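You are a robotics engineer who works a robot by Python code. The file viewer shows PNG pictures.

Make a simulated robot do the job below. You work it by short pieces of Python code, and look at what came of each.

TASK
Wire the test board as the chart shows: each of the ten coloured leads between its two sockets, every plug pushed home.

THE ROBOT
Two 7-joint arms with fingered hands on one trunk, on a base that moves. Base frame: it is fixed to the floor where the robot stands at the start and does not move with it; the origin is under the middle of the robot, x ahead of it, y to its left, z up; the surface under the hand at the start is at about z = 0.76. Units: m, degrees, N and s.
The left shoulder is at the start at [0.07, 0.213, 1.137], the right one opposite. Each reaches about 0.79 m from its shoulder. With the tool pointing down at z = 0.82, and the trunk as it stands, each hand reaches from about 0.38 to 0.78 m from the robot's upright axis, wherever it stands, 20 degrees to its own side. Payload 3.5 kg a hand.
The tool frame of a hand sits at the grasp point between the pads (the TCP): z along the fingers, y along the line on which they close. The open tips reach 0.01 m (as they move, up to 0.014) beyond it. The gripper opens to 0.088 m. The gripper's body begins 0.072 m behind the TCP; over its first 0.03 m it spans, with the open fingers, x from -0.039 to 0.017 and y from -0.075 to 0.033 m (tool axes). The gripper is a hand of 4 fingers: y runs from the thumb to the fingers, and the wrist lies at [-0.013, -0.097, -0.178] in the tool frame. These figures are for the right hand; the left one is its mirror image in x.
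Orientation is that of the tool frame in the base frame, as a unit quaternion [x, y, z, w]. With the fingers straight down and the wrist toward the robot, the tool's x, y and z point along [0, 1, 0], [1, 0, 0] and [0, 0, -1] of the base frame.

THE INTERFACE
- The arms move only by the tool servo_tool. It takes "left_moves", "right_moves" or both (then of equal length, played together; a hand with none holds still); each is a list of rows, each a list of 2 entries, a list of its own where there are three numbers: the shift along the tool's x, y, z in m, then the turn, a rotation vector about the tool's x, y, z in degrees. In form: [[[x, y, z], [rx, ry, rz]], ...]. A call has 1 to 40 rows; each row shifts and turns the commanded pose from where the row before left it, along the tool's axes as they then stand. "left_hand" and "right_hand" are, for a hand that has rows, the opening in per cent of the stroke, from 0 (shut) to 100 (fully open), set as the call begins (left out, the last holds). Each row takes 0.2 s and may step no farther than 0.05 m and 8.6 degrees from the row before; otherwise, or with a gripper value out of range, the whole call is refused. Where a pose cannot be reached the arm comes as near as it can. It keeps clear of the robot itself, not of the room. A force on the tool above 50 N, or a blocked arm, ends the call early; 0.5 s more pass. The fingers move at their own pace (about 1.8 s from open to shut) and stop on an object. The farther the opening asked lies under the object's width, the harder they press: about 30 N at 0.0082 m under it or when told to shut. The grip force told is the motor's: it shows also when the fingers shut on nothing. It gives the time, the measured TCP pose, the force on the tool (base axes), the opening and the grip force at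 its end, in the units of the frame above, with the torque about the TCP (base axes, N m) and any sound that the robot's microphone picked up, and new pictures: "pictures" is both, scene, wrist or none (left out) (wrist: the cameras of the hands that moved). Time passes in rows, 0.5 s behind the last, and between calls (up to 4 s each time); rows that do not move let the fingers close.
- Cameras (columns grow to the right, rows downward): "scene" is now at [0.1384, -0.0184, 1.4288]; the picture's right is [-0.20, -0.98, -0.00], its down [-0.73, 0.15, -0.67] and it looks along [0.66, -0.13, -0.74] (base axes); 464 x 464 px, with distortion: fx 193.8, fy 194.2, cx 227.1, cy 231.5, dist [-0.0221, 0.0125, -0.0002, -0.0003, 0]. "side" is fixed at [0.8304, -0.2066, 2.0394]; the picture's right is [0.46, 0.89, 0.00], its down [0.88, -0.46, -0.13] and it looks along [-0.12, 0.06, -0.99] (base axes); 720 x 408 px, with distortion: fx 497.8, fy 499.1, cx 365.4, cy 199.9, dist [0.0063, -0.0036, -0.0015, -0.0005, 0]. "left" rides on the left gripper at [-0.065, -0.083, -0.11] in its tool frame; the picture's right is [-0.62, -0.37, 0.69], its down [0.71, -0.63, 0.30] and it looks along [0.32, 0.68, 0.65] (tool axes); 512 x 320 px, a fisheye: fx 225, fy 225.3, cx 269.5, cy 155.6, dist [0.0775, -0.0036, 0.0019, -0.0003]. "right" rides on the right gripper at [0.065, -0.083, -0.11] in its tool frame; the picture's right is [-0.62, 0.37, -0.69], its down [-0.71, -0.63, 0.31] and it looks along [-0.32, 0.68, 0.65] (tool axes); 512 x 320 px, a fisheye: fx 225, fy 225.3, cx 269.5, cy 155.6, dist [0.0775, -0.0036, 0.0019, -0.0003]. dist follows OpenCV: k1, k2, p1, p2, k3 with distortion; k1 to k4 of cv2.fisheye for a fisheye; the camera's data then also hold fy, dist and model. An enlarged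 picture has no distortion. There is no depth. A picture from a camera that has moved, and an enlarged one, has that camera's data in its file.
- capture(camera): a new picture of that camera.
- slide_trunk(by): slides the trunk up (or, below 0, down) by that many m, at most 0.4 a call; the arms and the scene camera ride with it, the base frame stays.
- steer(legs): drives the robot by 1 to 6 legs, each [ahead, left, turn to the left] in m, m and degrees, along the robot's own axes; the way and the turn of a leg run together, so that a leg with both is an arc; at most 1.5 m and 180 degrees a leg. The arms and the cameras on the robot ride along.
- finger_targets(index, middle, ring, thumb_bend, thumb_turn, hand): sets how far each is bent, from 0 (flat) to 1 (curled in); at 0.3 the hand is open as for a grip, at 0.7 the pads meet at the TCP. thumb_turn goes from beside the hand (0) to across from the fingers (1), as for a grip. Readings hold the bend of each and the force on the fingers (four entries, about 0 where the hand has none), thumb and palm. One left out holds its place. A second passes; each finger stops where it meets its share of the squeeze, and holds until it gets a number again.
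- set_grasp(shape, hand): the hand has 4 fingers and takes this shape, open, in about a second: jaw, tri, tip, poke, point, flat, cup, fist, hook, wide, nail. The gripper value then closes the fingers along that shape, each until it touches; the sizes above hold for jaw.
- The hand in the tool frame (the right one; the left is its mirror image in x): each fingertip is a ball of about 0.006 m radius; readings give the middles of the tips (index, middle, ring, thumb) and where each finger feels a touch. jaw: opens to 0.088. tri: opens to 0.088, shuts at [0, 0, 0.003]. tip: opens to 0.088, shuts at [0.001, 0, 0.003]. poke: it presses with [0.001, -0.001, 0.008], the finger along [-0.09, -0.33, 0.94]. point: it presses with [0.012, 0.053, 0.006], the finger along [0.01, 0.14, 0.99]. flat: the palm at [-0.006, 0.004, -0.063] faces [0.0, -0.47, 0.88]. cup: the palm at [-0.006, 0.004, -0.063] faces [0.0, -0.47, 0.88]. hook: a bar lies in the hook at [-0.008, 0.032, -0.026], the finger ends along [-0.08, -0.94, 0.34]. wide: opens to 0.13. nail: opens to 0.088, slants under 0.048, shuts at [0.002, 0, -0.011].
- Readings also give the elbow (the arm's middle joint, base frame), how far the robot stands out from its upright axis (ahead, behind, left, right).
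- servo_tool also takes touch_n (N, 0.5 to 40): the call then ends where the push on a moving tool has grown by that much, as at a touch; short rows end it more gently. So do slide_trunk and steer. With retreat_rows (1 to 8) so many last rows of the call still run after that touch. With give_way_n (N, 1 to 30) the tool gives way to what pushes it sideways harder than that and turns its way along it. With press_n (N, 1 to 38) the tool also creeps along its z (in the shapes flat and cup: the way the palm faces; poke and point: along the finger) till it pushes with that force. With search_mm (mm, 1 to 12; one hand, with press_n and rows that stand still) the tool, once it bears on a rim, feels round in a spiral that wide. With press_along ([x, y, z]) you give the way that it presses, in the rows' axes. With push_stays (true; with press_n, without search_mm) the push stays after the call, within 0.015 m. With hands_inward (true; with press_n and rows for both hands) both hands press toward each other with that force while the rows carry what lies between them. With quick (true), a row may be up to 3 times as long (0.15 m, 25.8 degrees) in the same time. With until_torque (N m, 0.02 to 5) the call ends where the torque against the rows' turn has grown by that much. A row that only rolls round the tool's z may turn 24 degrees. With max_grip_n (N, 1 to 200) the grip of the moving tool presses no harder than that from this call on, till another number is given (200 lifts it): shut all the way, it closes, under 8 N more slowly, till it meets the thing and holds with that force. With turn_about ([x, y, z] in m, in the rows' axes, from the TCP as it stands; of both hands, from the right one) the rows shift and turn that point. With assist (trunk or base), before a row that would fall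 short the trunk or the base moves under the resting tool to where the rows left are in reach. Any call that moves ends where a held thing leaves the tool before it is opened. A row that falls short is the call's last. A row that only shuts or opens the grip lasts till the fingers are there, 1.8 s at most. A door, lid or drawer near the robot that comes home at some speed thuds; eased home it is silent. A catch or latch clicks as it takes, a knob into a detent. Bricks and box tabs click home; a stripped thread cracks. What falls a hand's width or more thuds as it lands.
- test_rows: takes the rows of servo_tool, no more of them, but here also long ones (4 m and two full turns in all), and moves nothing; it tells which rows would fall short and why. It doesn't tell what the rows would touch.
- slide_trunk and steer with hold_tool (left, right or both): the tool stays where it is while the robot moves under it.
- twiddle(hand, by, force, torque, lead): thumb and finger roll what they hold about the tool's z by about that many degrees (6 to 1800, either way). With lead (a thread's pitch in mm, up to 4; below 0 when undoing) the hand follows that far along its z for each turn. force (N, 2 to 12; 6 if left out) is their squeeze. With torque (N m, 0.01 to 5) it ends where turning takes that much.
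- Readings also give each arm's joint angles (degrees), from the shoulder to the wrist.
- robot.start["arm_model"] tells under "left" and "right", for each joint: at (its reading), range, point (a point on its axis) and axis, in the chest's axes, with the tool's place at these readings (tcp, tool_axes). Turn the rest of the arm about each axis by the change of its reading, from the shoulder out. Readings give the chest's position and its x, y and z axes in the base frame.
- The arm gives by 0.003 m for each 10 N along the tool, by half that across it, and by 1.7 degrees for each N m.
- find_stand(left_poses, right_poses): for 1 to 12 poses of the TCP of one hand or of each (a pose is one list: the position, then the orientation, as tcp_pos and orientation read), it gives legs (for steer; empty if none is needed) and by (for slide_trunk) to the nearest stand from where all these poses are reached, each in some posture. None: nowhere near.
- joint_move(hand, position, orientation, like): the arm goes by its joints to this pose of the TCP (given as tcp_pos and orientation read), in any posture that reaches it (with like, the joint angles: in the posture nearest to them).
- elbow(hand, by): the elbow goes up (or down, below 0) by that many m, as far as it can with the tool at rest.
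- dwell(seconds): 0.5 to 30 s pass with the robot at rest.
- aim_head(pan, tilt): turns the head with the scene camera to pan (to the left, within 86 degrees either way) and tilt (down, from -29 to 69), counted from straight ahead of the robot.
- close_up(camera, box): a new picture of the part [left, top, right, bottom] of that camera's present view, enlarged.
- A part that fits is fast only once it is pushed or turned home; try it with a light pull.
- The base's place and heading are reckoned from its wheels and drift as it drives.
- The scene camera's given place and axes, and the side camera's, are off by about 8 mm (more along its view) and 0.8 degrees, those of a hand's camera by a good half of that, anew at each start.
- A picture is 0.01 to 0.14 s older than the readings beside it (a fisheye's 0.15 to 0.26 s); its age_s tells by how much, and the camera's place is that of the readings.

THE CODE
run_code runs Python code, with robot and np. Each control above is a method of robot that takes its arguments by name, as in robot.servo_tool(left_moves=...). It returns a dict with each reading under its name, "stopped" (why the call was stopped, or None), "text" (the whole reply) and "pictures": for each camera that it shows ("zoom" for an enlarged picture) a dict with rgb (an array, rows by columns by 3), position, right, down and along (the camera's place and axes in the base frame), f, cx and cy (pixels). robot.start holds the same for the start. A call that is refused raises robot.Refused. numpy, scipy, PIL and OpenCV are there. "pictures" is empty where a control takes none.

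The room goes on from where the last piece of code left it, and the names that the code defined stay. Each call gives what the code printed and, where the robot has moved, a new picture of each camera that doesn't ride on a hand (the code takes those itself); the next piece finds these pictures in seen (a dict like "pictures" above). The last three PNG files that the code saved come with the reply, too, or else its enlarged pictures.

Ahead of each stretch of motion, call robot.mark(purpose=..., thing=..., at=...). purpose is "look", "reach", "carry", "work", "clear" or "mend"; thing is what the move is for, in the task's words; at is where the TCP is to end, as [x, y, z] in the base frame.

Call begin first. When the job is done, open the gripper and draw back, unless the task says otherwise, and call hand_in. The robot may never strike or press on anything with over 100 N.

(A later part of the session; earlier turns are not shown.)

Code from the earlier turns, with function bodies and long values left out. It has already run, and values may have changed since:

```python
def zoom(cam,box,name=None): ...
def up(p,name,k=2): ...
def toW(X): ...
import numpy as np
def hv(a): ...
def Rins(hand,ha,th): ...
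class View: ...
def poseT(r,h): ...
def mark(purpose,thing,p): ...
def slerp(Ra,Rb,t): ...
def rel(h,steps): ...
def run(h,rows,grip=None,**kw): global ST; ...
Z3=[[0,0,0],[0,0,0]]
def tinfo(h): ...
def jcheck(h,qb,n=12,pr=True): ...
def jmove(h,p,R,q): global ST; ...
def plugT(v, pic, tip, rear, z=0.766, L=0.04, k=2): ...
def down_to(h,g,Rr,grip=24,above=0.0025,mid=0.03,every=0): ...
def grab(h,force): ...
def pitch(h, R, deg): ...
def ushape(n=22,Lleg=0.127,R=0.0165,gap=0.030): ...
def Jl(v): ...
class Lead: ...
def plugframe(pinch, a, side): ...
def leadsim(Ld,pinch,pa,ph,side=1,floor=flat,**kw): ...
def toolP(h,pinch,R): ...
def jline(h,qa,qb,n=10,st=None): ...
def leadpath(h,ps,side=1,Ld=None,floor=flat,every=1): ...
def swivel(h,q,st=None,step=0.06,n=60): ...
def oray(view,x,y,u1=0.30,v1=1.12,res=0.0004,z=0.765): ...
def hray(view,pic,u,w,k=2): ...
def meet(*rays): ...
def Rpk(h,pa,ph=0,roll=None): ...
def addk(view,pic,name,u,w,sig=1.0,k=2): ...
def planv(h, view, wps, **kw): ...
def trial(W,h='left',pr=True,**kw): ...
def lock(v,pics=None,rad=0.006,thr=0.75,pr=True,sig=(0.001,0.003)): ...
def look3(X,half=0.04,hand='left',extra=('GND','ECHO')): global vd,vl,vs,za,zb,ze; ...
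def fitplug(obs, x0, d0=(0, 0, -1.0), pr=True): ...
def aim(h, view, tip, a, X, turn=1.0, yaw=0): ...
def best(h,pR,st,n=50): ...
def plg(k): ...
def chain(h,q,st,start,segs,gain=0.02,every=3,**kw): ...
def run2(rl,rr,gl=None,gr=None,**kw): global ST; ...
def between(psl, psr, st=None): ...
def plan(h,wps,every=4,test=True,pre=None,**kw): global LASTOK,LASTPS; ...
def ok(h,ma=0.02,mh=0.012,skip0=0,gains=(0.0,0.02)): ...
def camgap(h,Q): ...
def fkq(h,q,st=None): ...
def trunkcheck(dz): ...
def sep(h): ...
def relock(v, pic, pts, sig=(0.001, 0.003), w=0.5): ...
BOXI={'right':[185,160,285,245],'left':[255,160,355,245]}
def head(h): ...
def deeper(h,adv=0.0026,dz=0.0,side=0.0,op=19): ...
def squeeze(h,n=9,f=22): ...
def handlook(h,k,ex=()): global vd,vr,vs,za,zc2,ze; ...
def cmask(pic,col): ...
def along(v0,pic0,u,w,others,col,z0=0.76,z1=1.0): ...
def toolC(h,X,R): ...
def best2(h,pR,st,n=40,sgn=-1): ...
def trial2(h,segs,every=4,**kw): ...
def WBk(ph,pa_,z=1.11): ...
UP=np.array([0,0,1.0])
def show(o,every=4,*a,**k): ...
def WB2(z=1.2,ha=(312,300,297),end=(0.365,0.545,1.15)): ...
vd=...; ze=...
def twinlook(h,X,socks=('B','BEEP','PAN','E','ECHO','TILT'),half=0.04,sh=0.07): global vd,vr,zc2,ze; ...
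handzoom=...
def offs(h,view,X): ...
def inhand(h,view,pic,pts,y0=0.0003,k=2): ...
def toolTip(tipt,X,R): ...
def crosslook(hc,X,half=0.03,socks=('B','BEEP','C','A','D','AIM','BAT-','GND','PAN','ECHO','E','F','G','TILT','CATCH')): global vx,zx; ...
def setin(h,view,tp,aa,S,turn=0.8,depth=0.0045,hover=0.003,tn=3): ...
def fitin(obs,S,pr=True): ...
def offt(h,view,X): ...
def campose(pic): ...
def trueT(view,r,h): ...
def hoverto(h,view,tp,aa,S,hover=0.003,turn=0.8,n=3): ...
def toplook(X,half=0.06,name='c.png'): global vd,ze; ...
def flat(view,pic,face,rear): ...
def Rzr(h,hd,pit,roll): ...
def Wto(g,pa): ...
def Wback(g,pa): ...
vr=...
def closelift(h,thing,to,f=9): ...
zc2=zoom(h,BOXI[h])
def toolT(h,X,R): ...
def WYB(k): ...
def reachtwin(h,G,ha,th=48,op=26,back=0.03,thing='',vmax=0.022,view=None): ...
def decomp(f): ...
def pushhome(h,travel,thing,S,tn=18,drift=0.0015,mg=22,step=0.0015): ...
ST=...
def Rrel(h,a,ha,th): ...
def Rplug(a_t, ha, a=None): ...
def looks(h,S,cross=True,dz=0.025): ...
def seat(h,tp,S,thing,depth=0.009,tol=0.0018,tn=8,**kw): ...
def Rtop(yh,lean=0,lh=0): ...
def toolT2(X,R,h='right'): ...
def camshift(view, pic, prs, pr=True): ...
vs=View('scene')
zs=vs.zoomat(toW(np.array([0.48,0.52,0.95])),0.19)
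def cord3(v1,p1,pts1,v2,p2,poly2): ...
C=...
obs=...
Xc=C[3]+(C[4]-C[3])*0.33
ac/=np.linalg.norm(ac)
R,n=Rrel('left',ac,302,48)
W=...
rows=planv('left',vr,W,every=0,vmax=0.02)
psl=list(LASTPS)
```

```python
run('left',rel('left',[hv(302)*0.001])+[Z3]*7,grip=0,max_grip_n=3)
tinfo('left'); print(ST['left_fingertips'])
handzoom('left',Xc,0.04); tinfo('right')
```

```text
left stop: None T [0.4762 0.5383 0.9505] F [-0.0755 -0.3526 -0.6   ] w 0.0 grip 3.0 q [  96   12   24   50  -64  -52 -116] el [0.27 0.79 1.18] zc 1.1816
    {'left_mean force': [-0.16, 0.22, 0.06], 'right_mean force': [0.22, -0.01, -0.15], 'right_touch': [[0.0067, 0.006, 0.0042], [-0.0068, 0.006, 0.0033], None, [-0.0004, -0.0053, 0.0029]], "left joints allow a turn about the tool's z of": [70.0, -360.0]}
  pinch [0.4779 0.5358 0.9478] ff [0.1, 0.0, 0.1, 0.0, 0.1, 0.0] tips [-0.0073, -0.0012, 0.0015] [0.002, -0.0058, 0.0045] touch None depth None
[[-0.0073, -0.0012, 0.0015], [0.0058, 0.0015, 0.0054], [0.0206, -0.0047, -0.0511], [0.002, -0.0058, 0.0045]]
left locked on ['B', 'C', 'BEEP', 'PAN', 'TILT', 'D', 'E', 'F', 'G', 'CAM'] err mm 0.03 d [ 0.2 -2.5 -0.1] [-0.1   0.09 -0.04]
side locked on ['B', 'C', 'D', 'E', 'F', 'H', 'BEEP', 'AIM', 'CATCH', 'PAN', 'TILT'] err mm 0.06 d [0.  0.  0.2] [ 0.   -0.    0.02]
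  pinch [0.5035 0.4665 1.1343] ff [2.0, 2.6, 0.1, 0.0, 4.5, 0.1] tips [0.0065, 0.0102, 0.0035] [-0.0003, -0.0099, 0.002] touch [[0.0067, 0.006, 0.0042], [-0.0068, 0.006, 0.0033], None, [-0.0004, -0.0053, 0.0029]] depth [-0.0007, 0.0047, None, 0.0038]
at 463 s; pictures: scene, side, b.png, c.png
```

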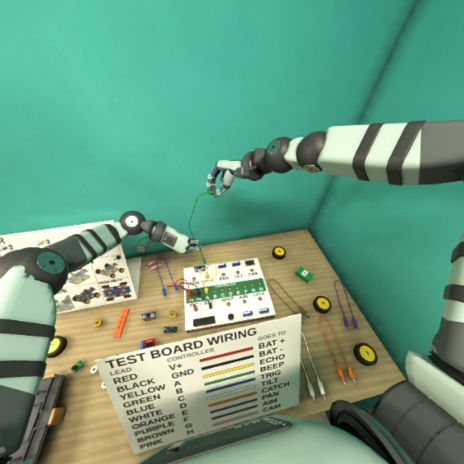

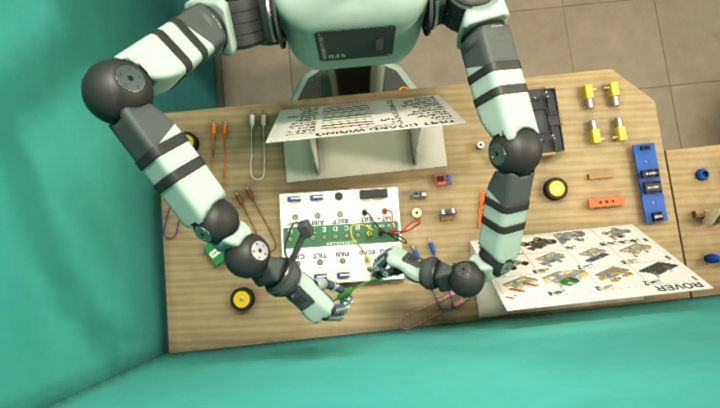

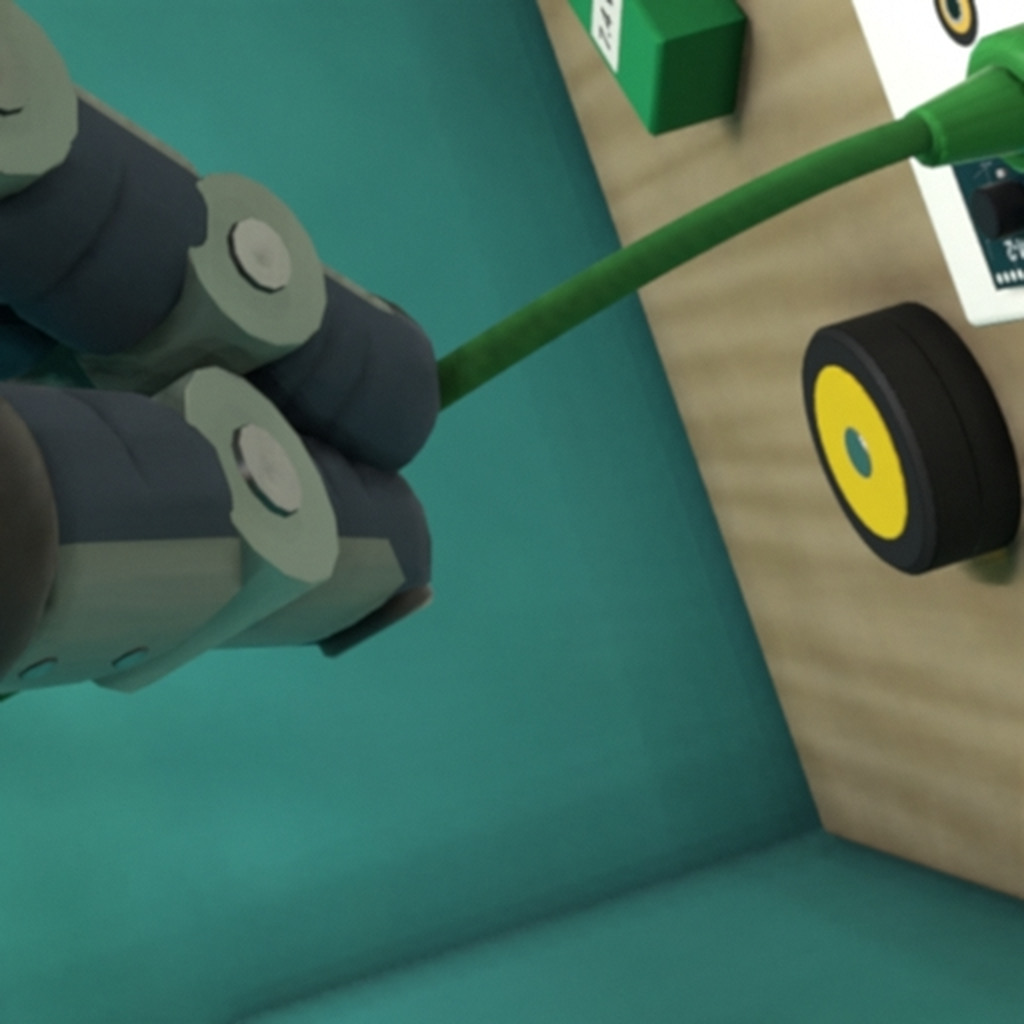

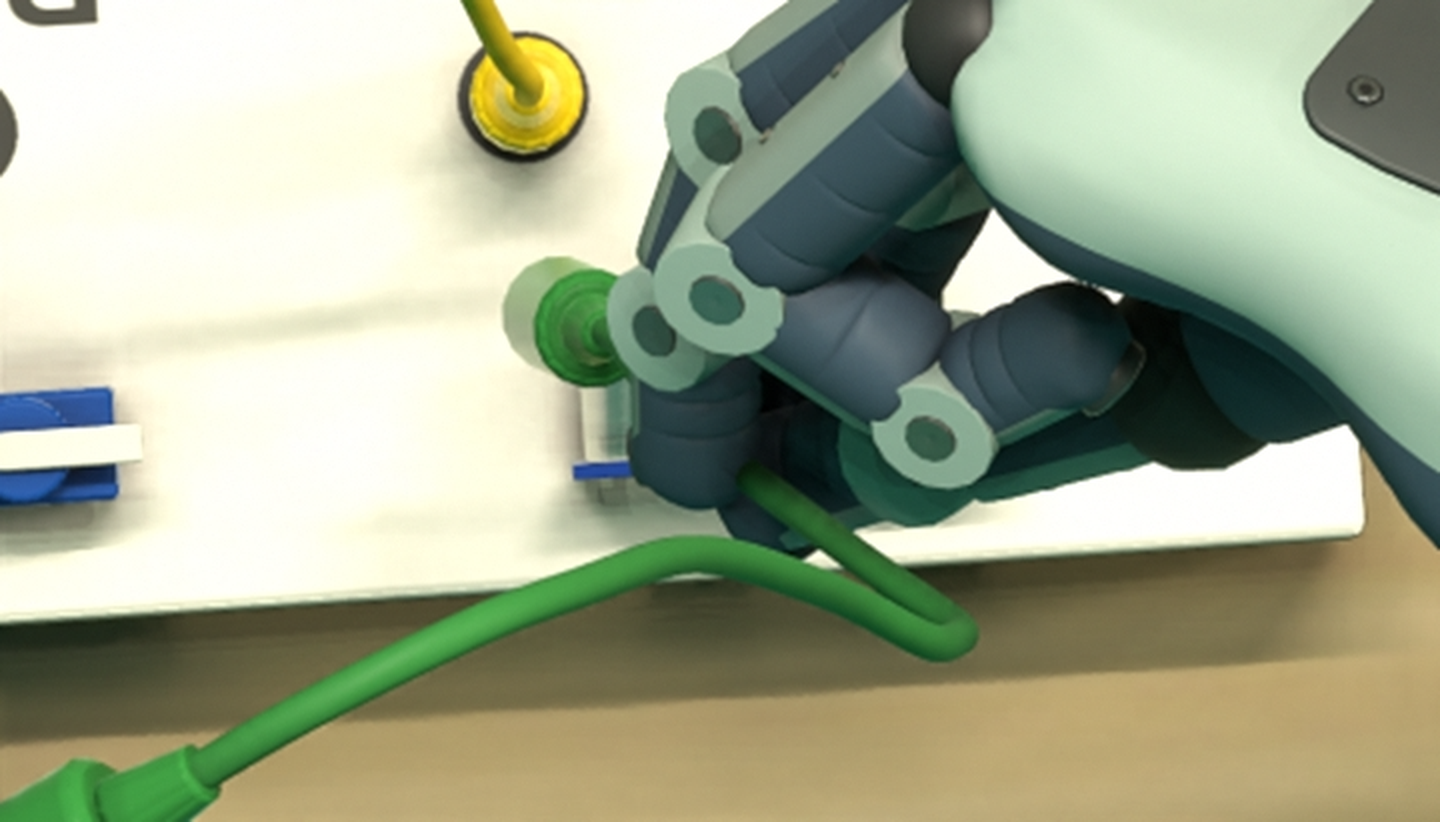

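```python
run('left',[Z3]*4,grip=0,max_grip_n=7)
tinfo('left'); print(ST['left_fingertips'])
z=zoom('left',BOXI['left']); up(z,'b.png',2)
v=View('scene'); z=v.zoomat(toW(Xc),0.045); up(z,'a.png',2)
v=View('right'); z=v.zoomat(toW(Xc),0.04); up(z,'c.png',2)
```

```text
left stop: None T [0.4763 0.5383 0.9504] F [-0.7768  0.8755  0.3   ] w 0.0 grip 7.0 q [  96   12   24   50  -64  -52 -116] el [0.27 0.79 1.18] zc 1.1816
    {'left_mean force': [-0.04, -0.14, -0.09], 'right_mean force': [0.41, 0.1, 0.06], 'right_touch': [[0.0063, 0.0058, 0.0036], [-0.0063, 0.0066, 0.0039], None, [-0.0005, -0.0063, 0.0035]], "left joints allow a turn about the tool's z of": [70.0, -360.0]}
  pinch [0.4779 0.5358 0.9477] ff [0.1, 0.0, 0.1, 0.0, 0.0, 0.0] tips [-0.0073, -0.0012, 0.0015] [0.0008, -0.0054, 0.0043] touch None depth None
[[-0.0073, -0.0012, 0.0015], [0.005, 0.0019, 0.0044], [0.0214, -0.0039, -0.0544], [0.0008, -0.0054, 0.0043]]
at 463 s; pictures: scene, side, b.png, a.png, c.png
```

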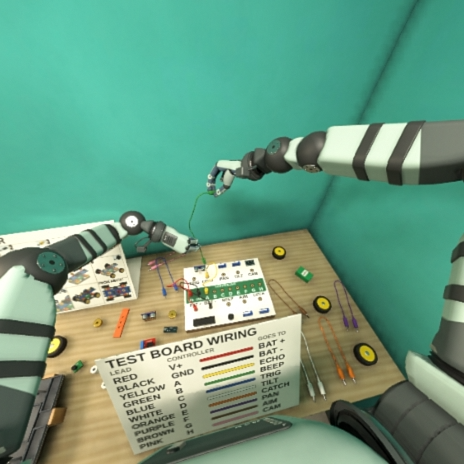

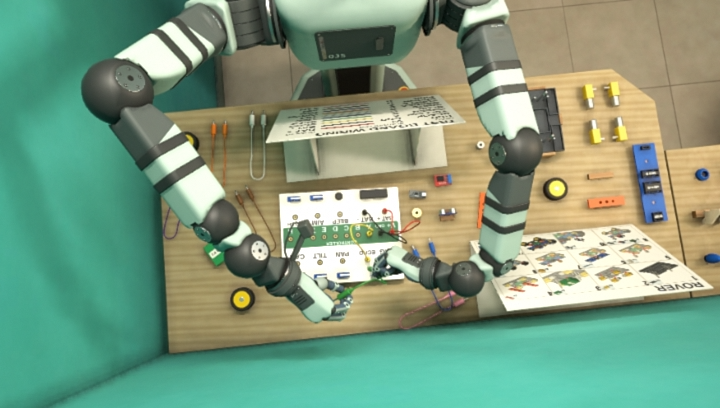

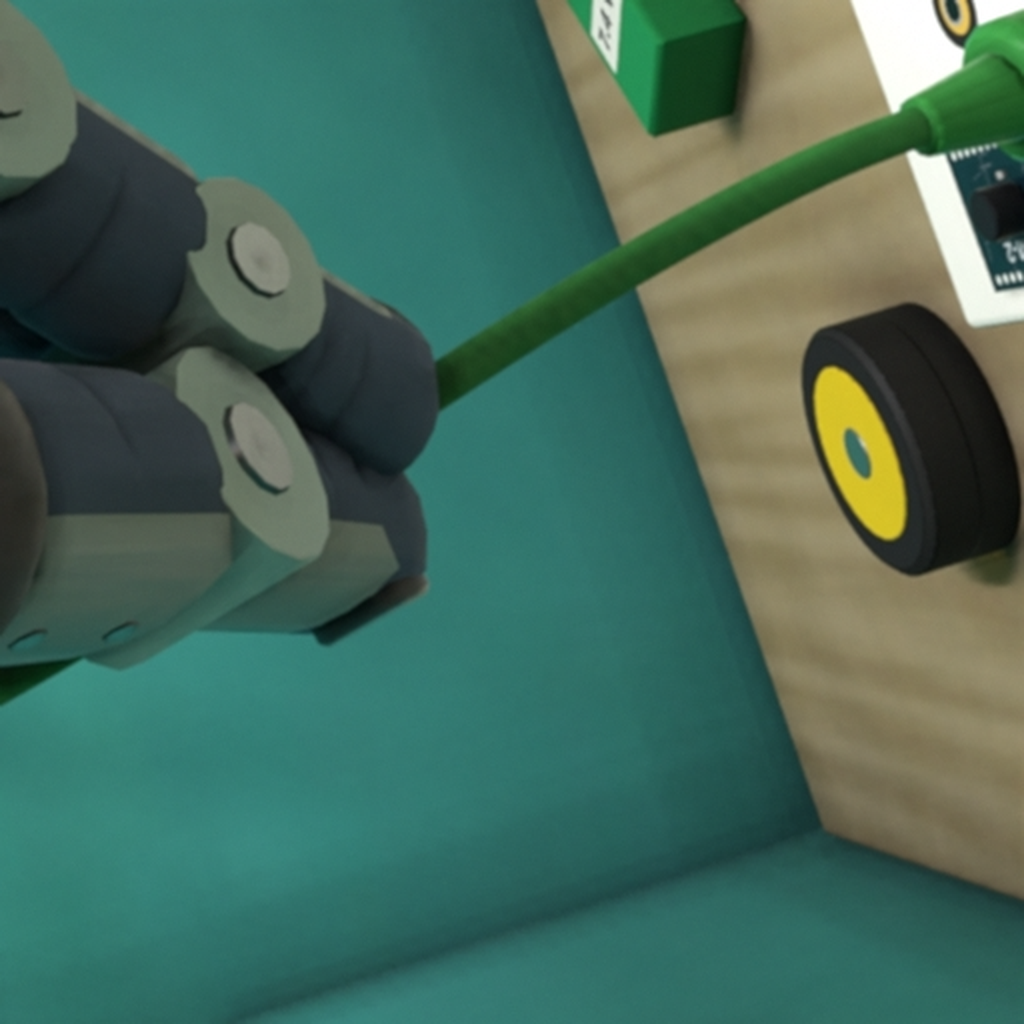

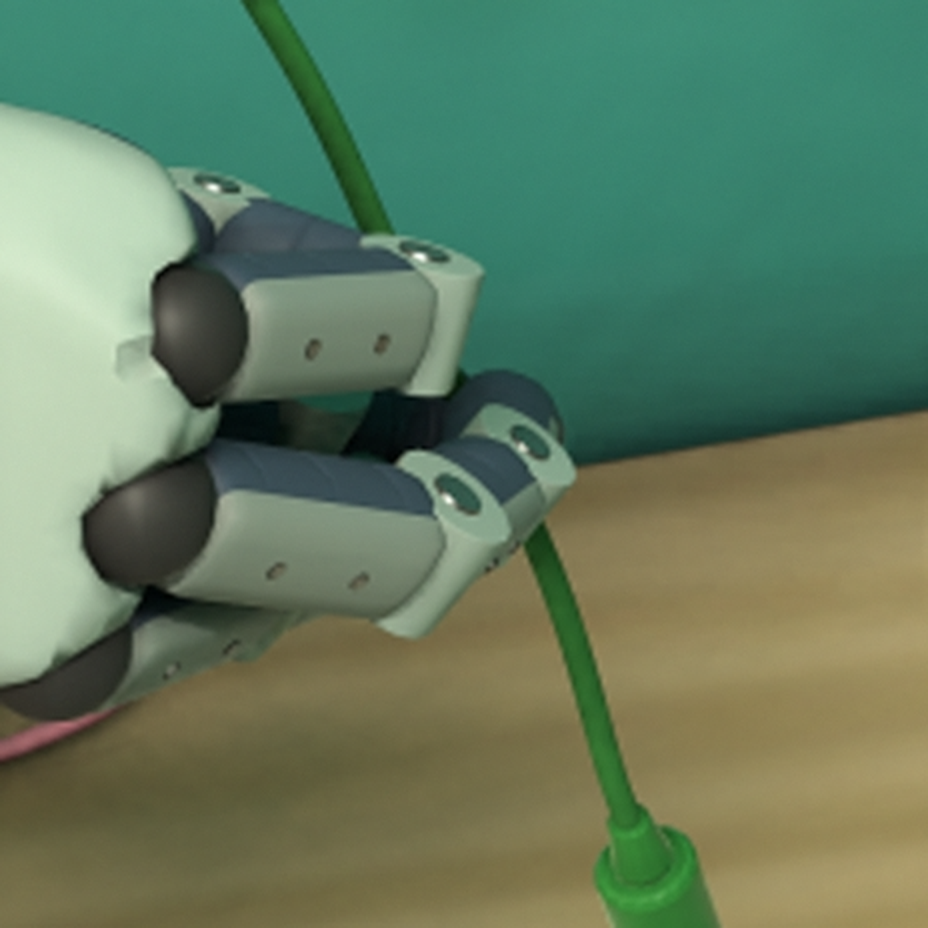

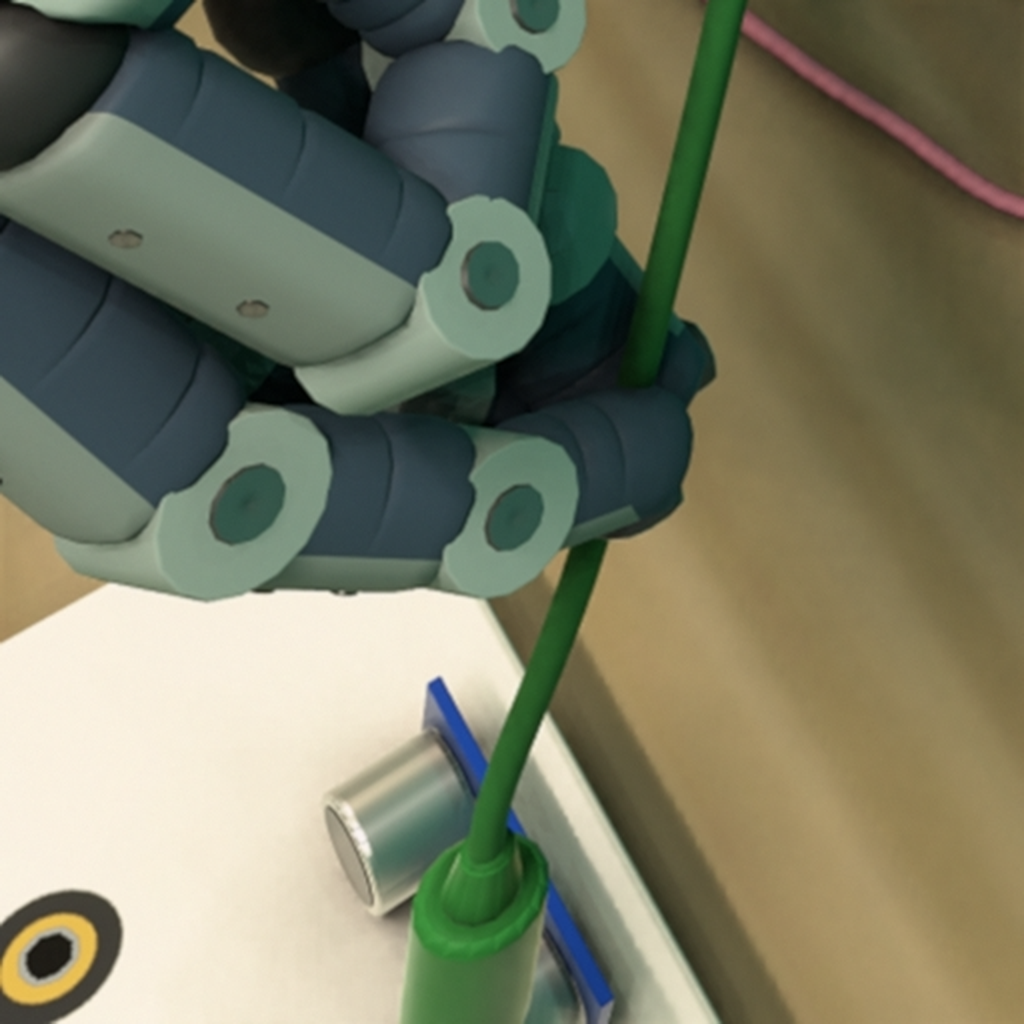

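```python
pl,Rl=poseT(ST,'left'); p0,R0=poseT(ST,'right')
RL=Rins('left',302,48)
Wl=[(np.array([0.472,0.552,1.04]),slerp(Rl,RL,0.5)),(np.array([0.46,0.527,1.135]),RL)]
rl=plan('left',Wl,every=0,vmax=0.016); psl=list(LASTPS); okl=ok('left')
R1=Rtop(35,35,95)
Wr=[(np.array([0.50,0.425,1.07]),slerp(R0,R1,0.5)),(np.array([0.492,0.44,0.99]),R1)]
rr=plan('right',Wr,every=0,vmax=0.014); psr=list(LASTPS); okr=ok('right')
print(len(rl),len(rr))
if okl and okr and between(psl,psr)>0.02:
    mark('carry','green lead',psl[-1][0])
    run2(rl+[Z3]*2,rr+[Z3]*2); tinfo('right')
    vs=View('scene'); zs=vs.zoomat(toW(np.array([0.47,0.49,1.05])),0.13); up(zs,'a.png',2)
    toplook(np.array([0.47,0.49,1.05]),0.07)
    z=zoom('left',[100,0,420,320]); up(z,'b.png',2)
```

```text
gain 0.0 arm 0.062 rover @0 hand 0.068 rover @0 maxerr 0.000 end q [ 123   12   22   63  -65  -54 -103]
gain 0.02 arm 0.065 rover @0 hand 0.068 rover @0 maxerr 0.000 end q [ 123   19   37   72  -38  -60 -122]
14 rows: every row is in reach
gain 0.0 arm 0.124 wallR @9 hand 0.096 wallB @0 maxerr 0.000 end q [115  35  31  91 -18 -14 -41]
gain 0.02 arm 0.112 wallR @9 hand 0.096 wallB @0 maxerr 0.000 end q [112  39  40  91 -10 -15 -46]
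14 rows: every row is in reach
14 14
arms apart 0.089 @7
left stop: None T [0.4594 0.5262 1.1354] F [-0.9453  0.4861 -0.9   ] w 0.0 grip 7.2 q [ 125   11   20   65  -66  -52 -103] el [0.24 0.79 1.32] zc 1.1819
    {'left_mean force': [-0.09, -0.14, -0.06], 'right_mean force': [0.15, -0.43, -0.15], 'right_touch': [[0.0069, 0.0062, 0.0027], [-0.0073, 0.0047, 0.0023], None, [-0.0003, -0.0058, 0.0035]], "left joints allow a turn about the tool's z of": [70.0, -360.0], "right joints allow a turn about the tool's z of": [170.0, -70.0]}
right stop: None T [0.4938 0.4405 0.9899] F [ 0.7207 -1.0053  0.    ] w 0.0091 grip 6.4 q [116  36  32  92 -17 -14 -42] el [0.21 0.15 1.27] zc 1.1819
    {'left_mean force': [-0.09, -0.14, -0.06], 'right_mean force': [0.15, -0.43, -0.15], 'right_touch': [[0.0069, 0.0062, 0.0027], [-0.0073, 0.0047, 0.0023], None, [-0.0003, -0.0058, 0.0035]], "left joints allow a turn about the tool's z of": [70.0, -360.0], "right joints allow a turn about the tool's z of": [170.0, -70.0]}
  pinch [0.4934 0.4427 0.9865] ff [2.6, 2.4, 0.1, 0.0, 4.7, 0.0] tips [0.0065, 0.0102, 0.0035] [0.0008, -0.0092, 0.002] touch [[0.0069, 0.0062, 0.0027], [-0.0073, 0.0047, 0.0023], None, [-0.0003, -0.0058, 0.0035]] depth [-0.003, 0.0041, None, 0.0047]
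side locked on ['B', 'C', 'D', 'E', 'F', 'G', 'BEEP', 'AIM', 'CATCH', 'TILT', 'CAM', 'PAN'] err mm 0.06 d [0.  0.  0.1] [ 0.   -0.    0.04]
at 467 s; pictures: scene, side, a.png, c.png, b.png
```

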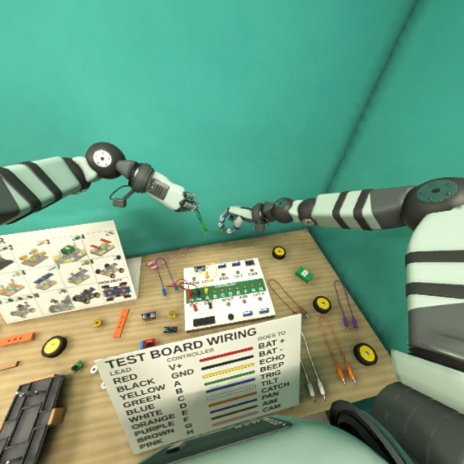

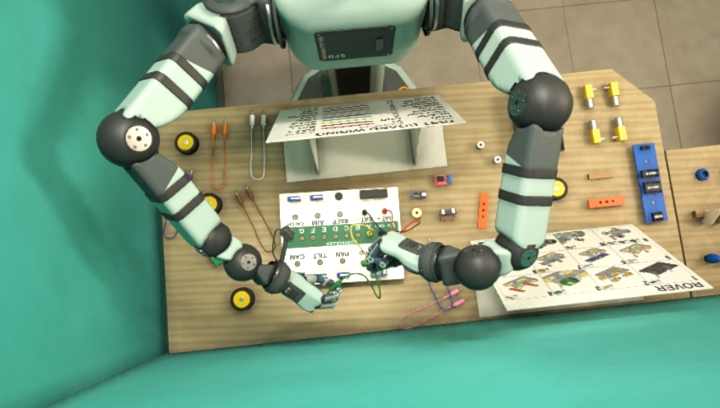

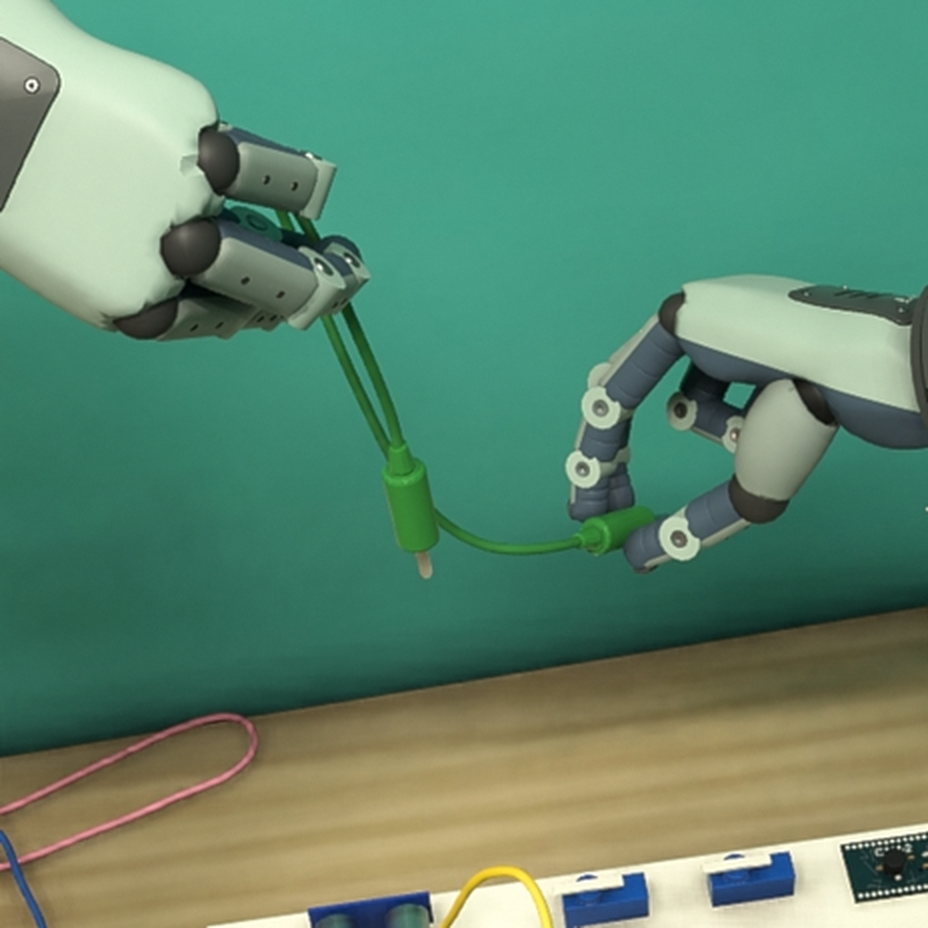

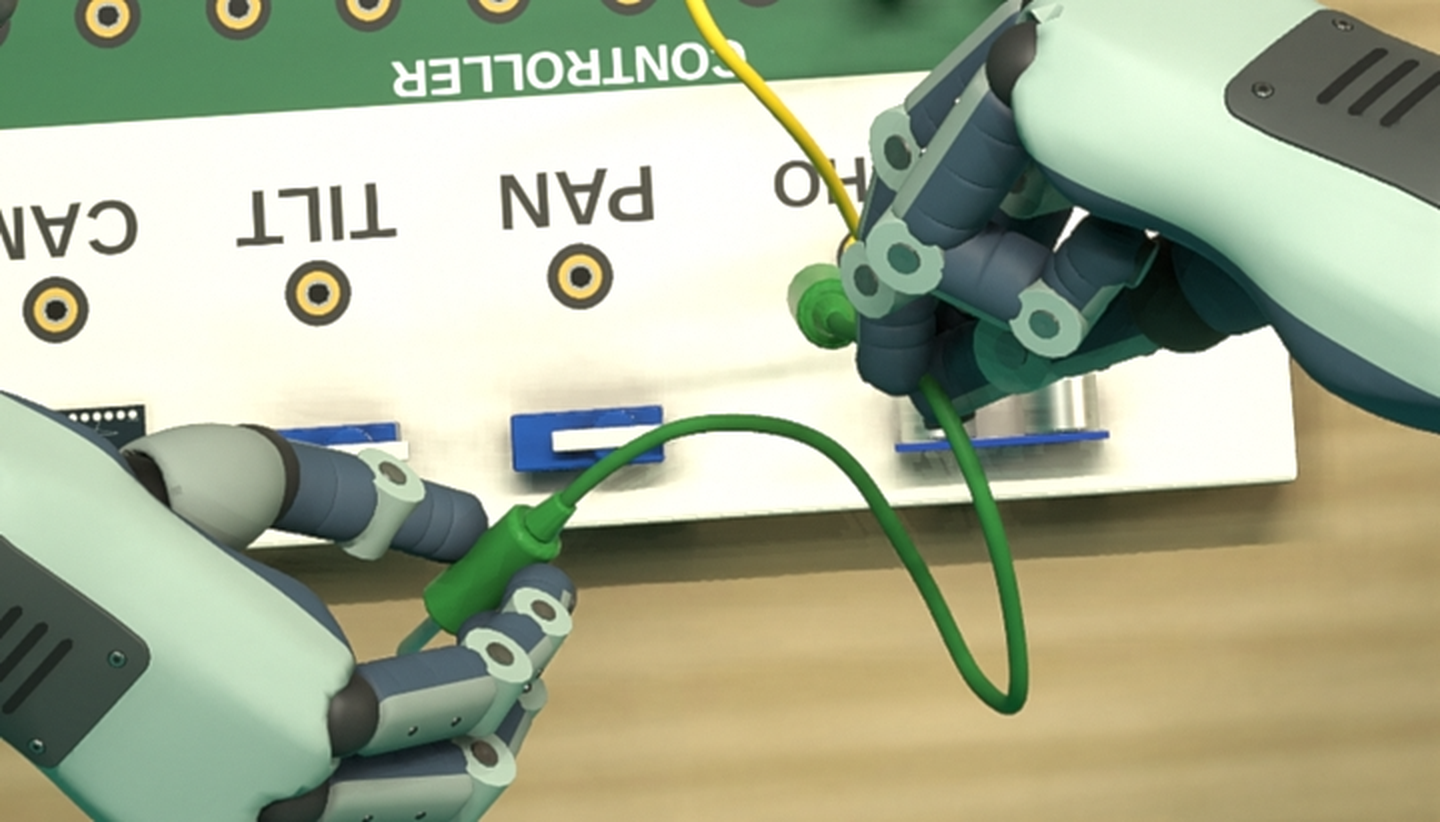

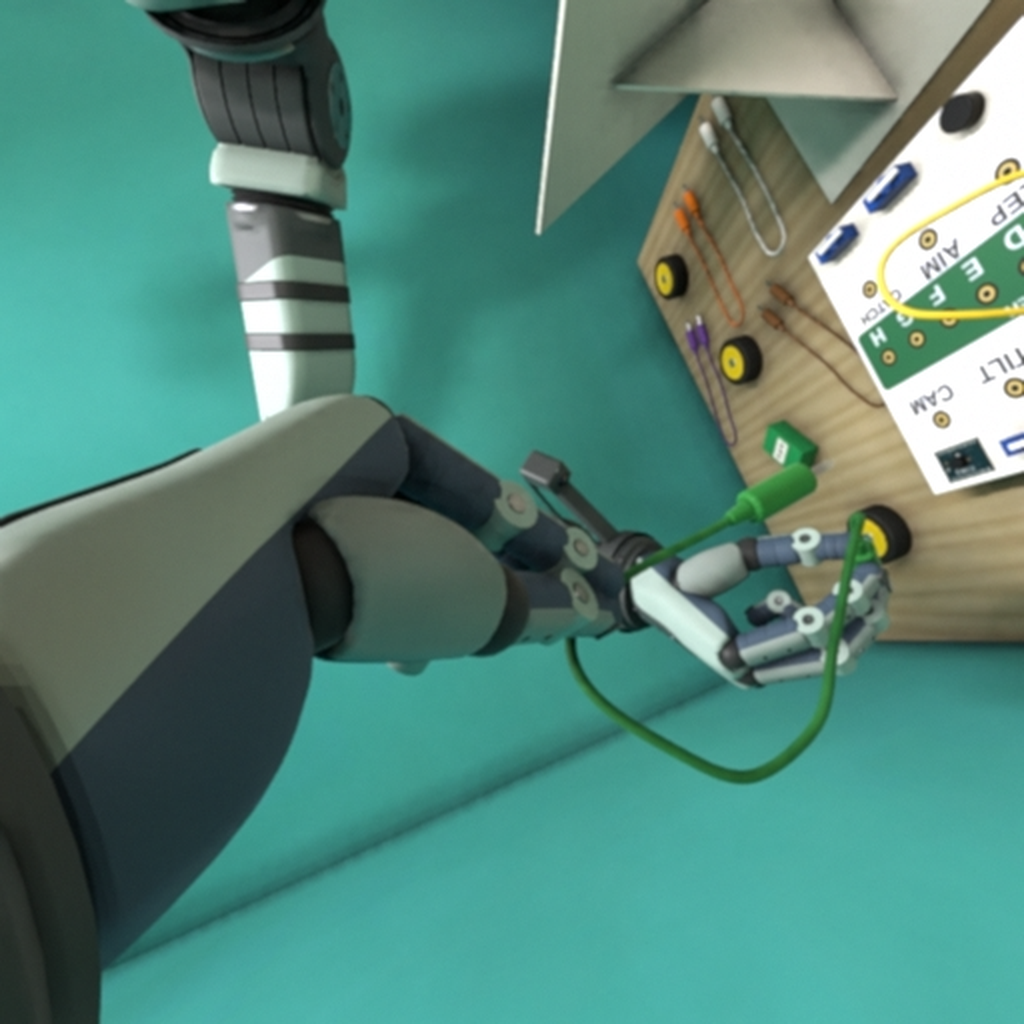

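```python
p0,R0=poseT(ST,'right'); RR=Rins('right',68,46)
Wr=[(p0+np.array([-0.003,-0.012,0.012]),R0),(np.array([0.472,0.415,0.985]),slerp(R0,RR,0.45)),(np.array([0.455,0.435,0.95]),RR)]
rr=plan('right',Wr,every=0,vmax=0.02); psr=list(LASTPS); okr=ok('right')
if okr and between([],psr)>0.02:
    mark('reach','green lead, hanging plug',psr[-1][0])
    run('right',[Z3]*2+rr,grip=30)
```

```text
gain 0.0 arm 0.099 chart @20 hand 0.102 wallB @20 maxerr 0.000 end q [  94   20   27   47  -68  -73 -121]
gain 0.02 arm 0.102 wallB @20 hand 0.102 wallB @20 maxerr 0.000 end q [  99   23   29   57  -49  -72 -138]
21 rows: every row is in reach
arms apart 0.112 @0
right stop: None T [0.4551 0.4363 0.95  ] F [-0.0212 -0.7613  0.2   ] w 0.0265 grip 0.1 q [  96   20   24   49  -71  -70 -119] el [0.26 0.23 1.19] zc 1.1819
    {"right joints allow a turn about the tool's z of": [360.0, -60.0]}
at 474 s; pictures: scene, side
```

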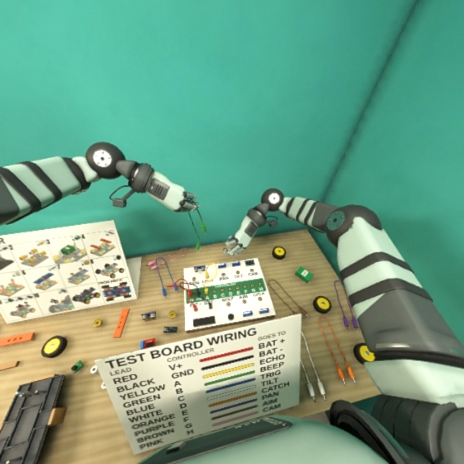

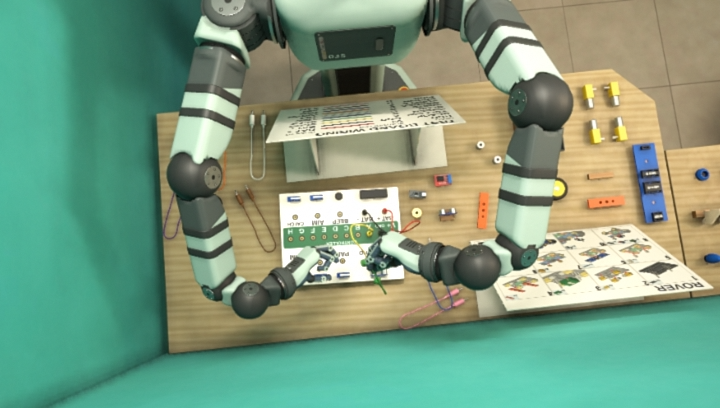

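```python
vs=View('scene'); zs=vs.zoomat(toW(np.array([0.48,0.51,1.0])),0.16); lock(vs); up(zs,'a.png',2)
twinlook('right',(0.495,0.525,0.92),half=0.07,sh=0.07)
```

```text
scene locked on ['TRIG', 'PAN', 'TILT', 'CAM'] err mm 0.01 d [-0. -0. -0.] [-0.01  0.02 -0.01]
right locked on ['B', 'C', 'BEEP', 'PAN', 'D', 'E', 'TRIG', 'TILT'] err mm 0.04 d [1.7 0.5 2.1] [ 0.02  0.1  -0.11]
side locked on ['B', 'C', 'D', 'E', 'F', 'G', 'H', 'BEEP', 'AIM', 'CATCH', 'PAN', 'TILT'] err mm 0.05 d [0.  0.  0.1] [-0.   -0.01  0.02]
at 474 s; pictures: a.png, b.png, c.png
```

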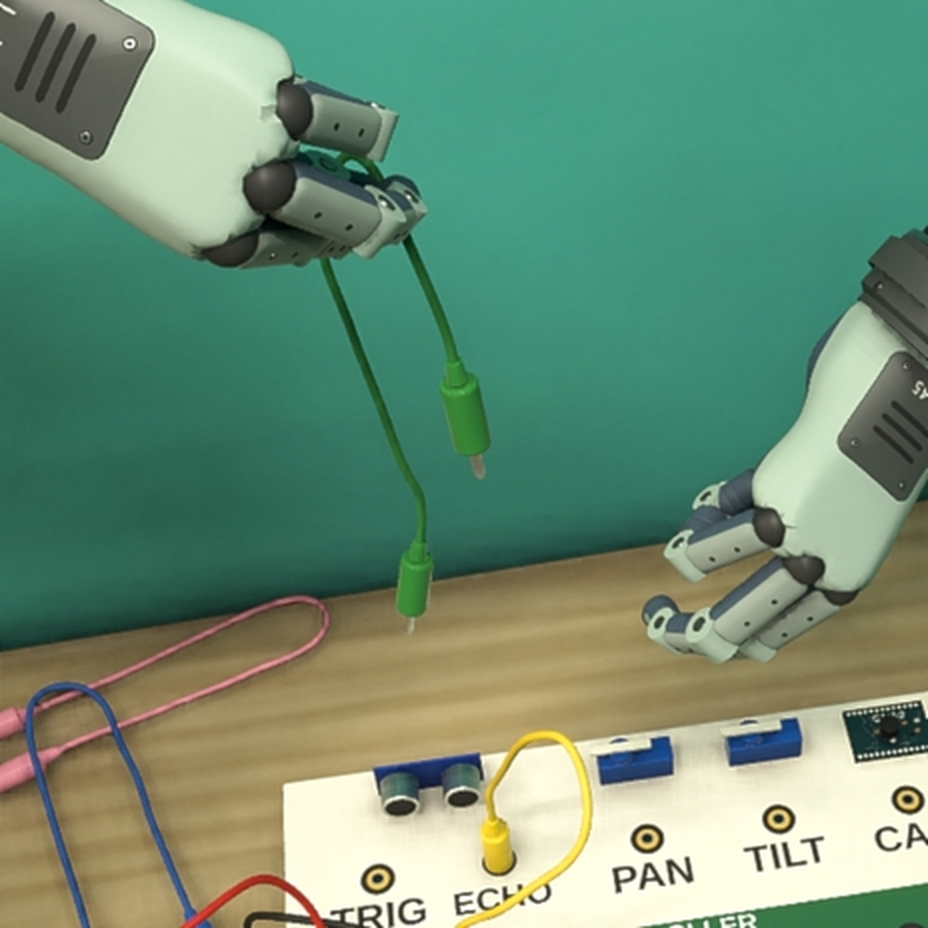

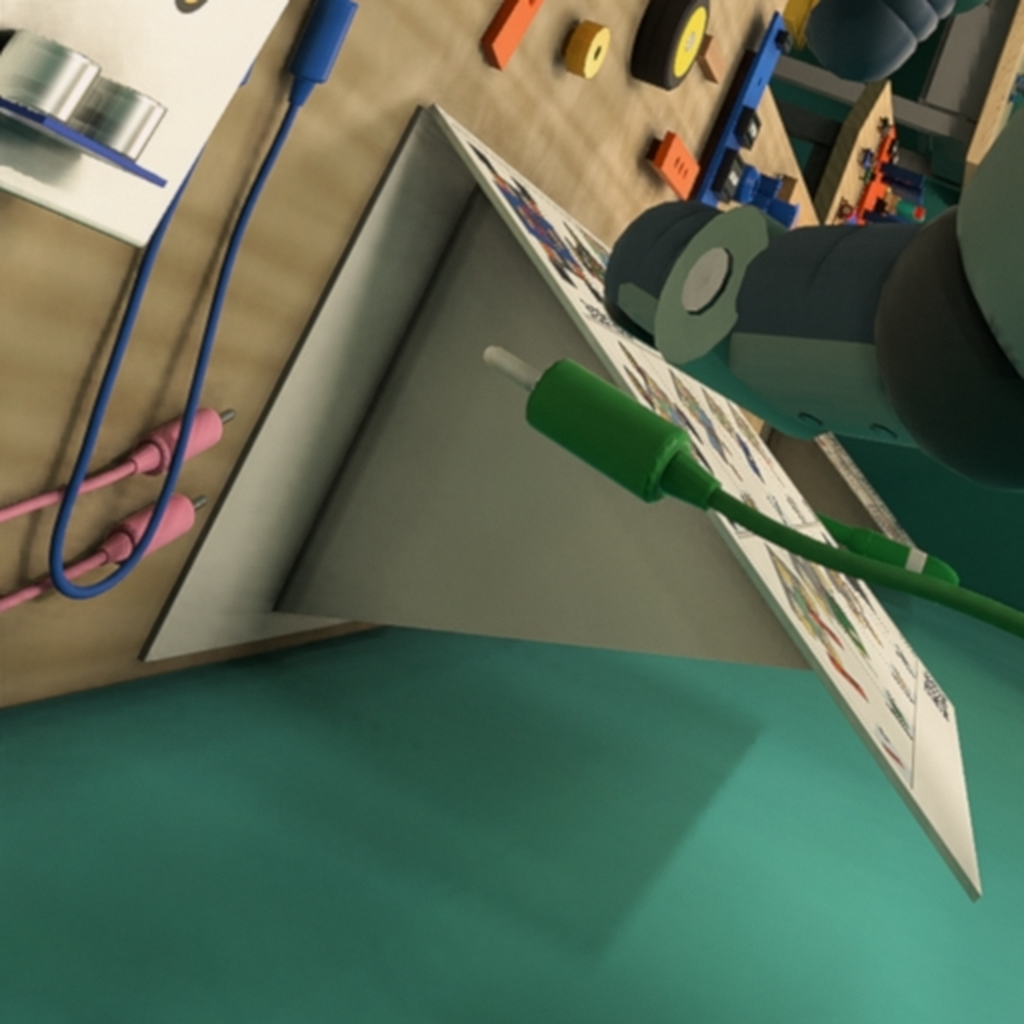

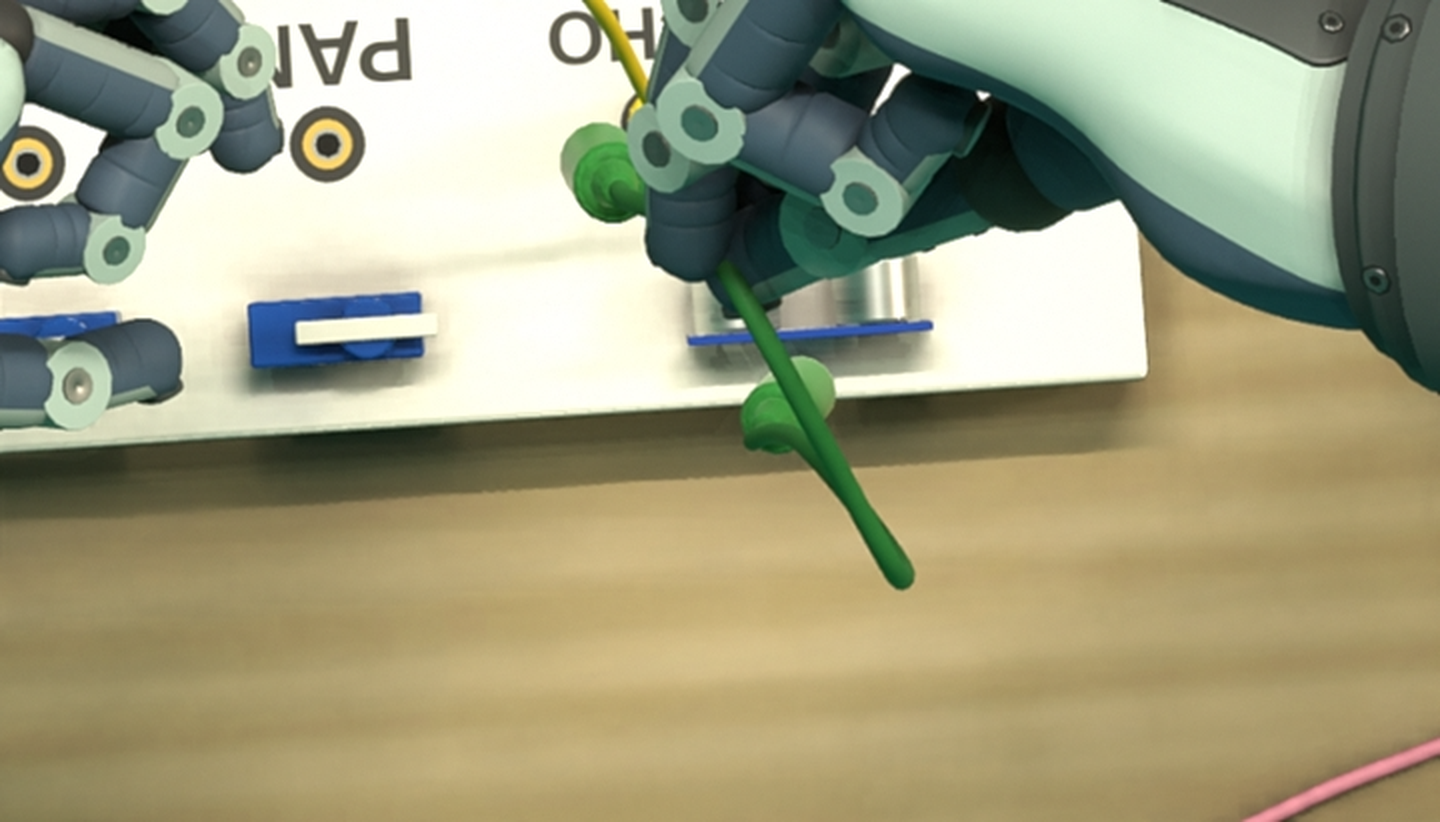

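```python
obs=[(vr,zc2,'tip',485,352),(vr,zc2,'face',552,394),(vr,zc2,'rear',668,464),(vr,zc2,'boot',714,496),(vd,ze,'rear',776,418),(vd,ze,'face',803,388),(vs,zs,'boot',419,543),(vs,zs,'tip',409,634)]
tp,aa=fitplug(obs,np.array([0.495,0.535,0.9]))
G=tp-aa*0.030
def grabplan(h,view,G,aa,ha,th,back=0.025,vmax=0.014,pre=()):
    R,n=Rrel(h,aa,ha,th)
    W=list(pre)+[toolT(h,G-n*back+UP*0.002,R),toolT(h,G,R)]
    return planv(h,view,W,every=0,vmax=vmax)
for ha in (55,62,68):
    rows=grabplan('right',vr,G,aa,ha,47); print(ha,ok('right'))
```

```text
plug tip [0.49   0.54   0.9013] dir [-0.126  0.202 -0.971] tilt 13.8 heading 122 max res mm 0.82
gain 0.0 arm 0.049 chart @10 hand 0.084 partsF @10 maxerr 0.000 end q [  80   13   46   35  -56  -67 -118]
gain 0.02 arm 0.067 chart @10 hand 0.084 partsF @10 maxerr 0.000 end q [  84   16   49   45  -40  -65 -132]
11 rows: every row is in reach
55 True
gain 0.0 arm 0.032 chart @9 hand 0.070 wallB @9 maxerr 0.000 end q [  76   10   60   26  -42  -83 -131]
gain 0.02 arm 0.047 chart @9 hand 0.070 wallB @9 maxerr 0.000 end q [  79   13   59   34  -33  -80 -140]
10 rows: every row is in reach
62 True
gain 0.0 arm 0.024 chart @8 hand 0.054 wallB @9 maxerr 0.000 end q [  74    4   66   15  -24  -96 -149]
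gain 0.02 arm 0.035 chart @9 hand 0.054 wallB @9 maxerr 0.000 end q [  77    7   64   22  -18  -92 -155]
10 rows: every row is in reach
68 True
at 474 s; pictures: scene, side
```

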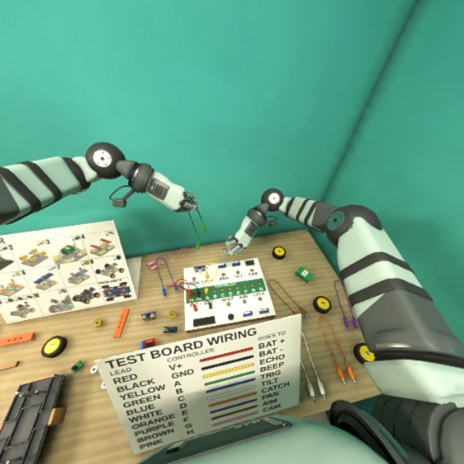

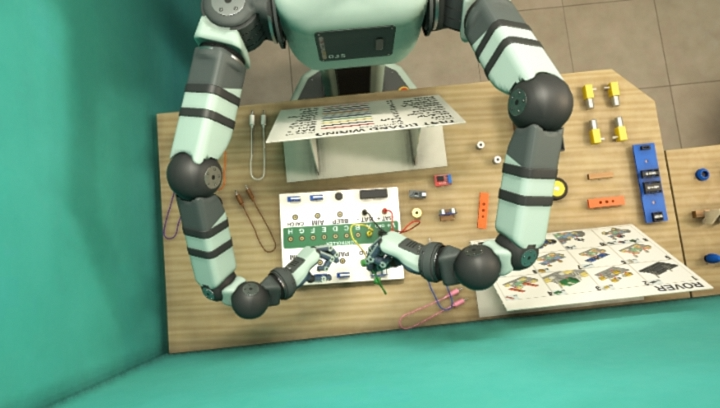

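```python
rows=grabplan('right',vr,G,aa,53,48); psr=list(LASTPS)
if ok('right') and between([],psr)>0.02:
    mark('reach','green lead, hanging plug',G)
    run('right',rows+[Z3]*2,grip=28)
    handzoom('right',G,0.05); offt('right',vr,G)
```

```text
gain 0.0 arm 0.055 chart @10 hand 0.082 partsF @10 maxerr 0.000 end q [  82   13   41   38  -60  -60 -116]
gain 0.02 arm 0.072 chart @10 hand 0.082 partsF @10 maxerr 0.000 end q [  85   17   46   49  -42  -61 -131]
11 rows: every row is in reach
arms apart 0.109 @10
right stop: None T [0.4908 0.5317 0.9321] F [ 0.0774  0.8911 -0.3   ] w 0.0254 grip 0.1 q [  83   13   38   40  -62  -58 -115] el [0.26 0.27 1.13] zc 1.1819
    {'left_mean force': [0.34, 0.11, -0.77], 'right_mean force': [0.01, 0.58, 0.42], "right joints allow a turn about the tool's z of": [360.0, -70.0]}
right locked on ['B', 'C', 'D', 'BEEP', 'PAN'] err mm 0.13 d [2.3 0.5 1.1] [ 0.11 -0.03 -0.11]
side locked on ['B', 'C', 'D', 'E', 'F', 'G', 'H', 'BEEP', 'AIM', 'CATCH', 'PAN', 'TILT', 'CAM'] err mm 0.05 d [0.  0.  0.2] [ 0.   -0.01  0.03]
tricentre [0.4939 0.5355 0.9321] off fwd -1.5 left -0.6 up -1.7
at 477 s; pictures: scene, side, b.png, c.png
```

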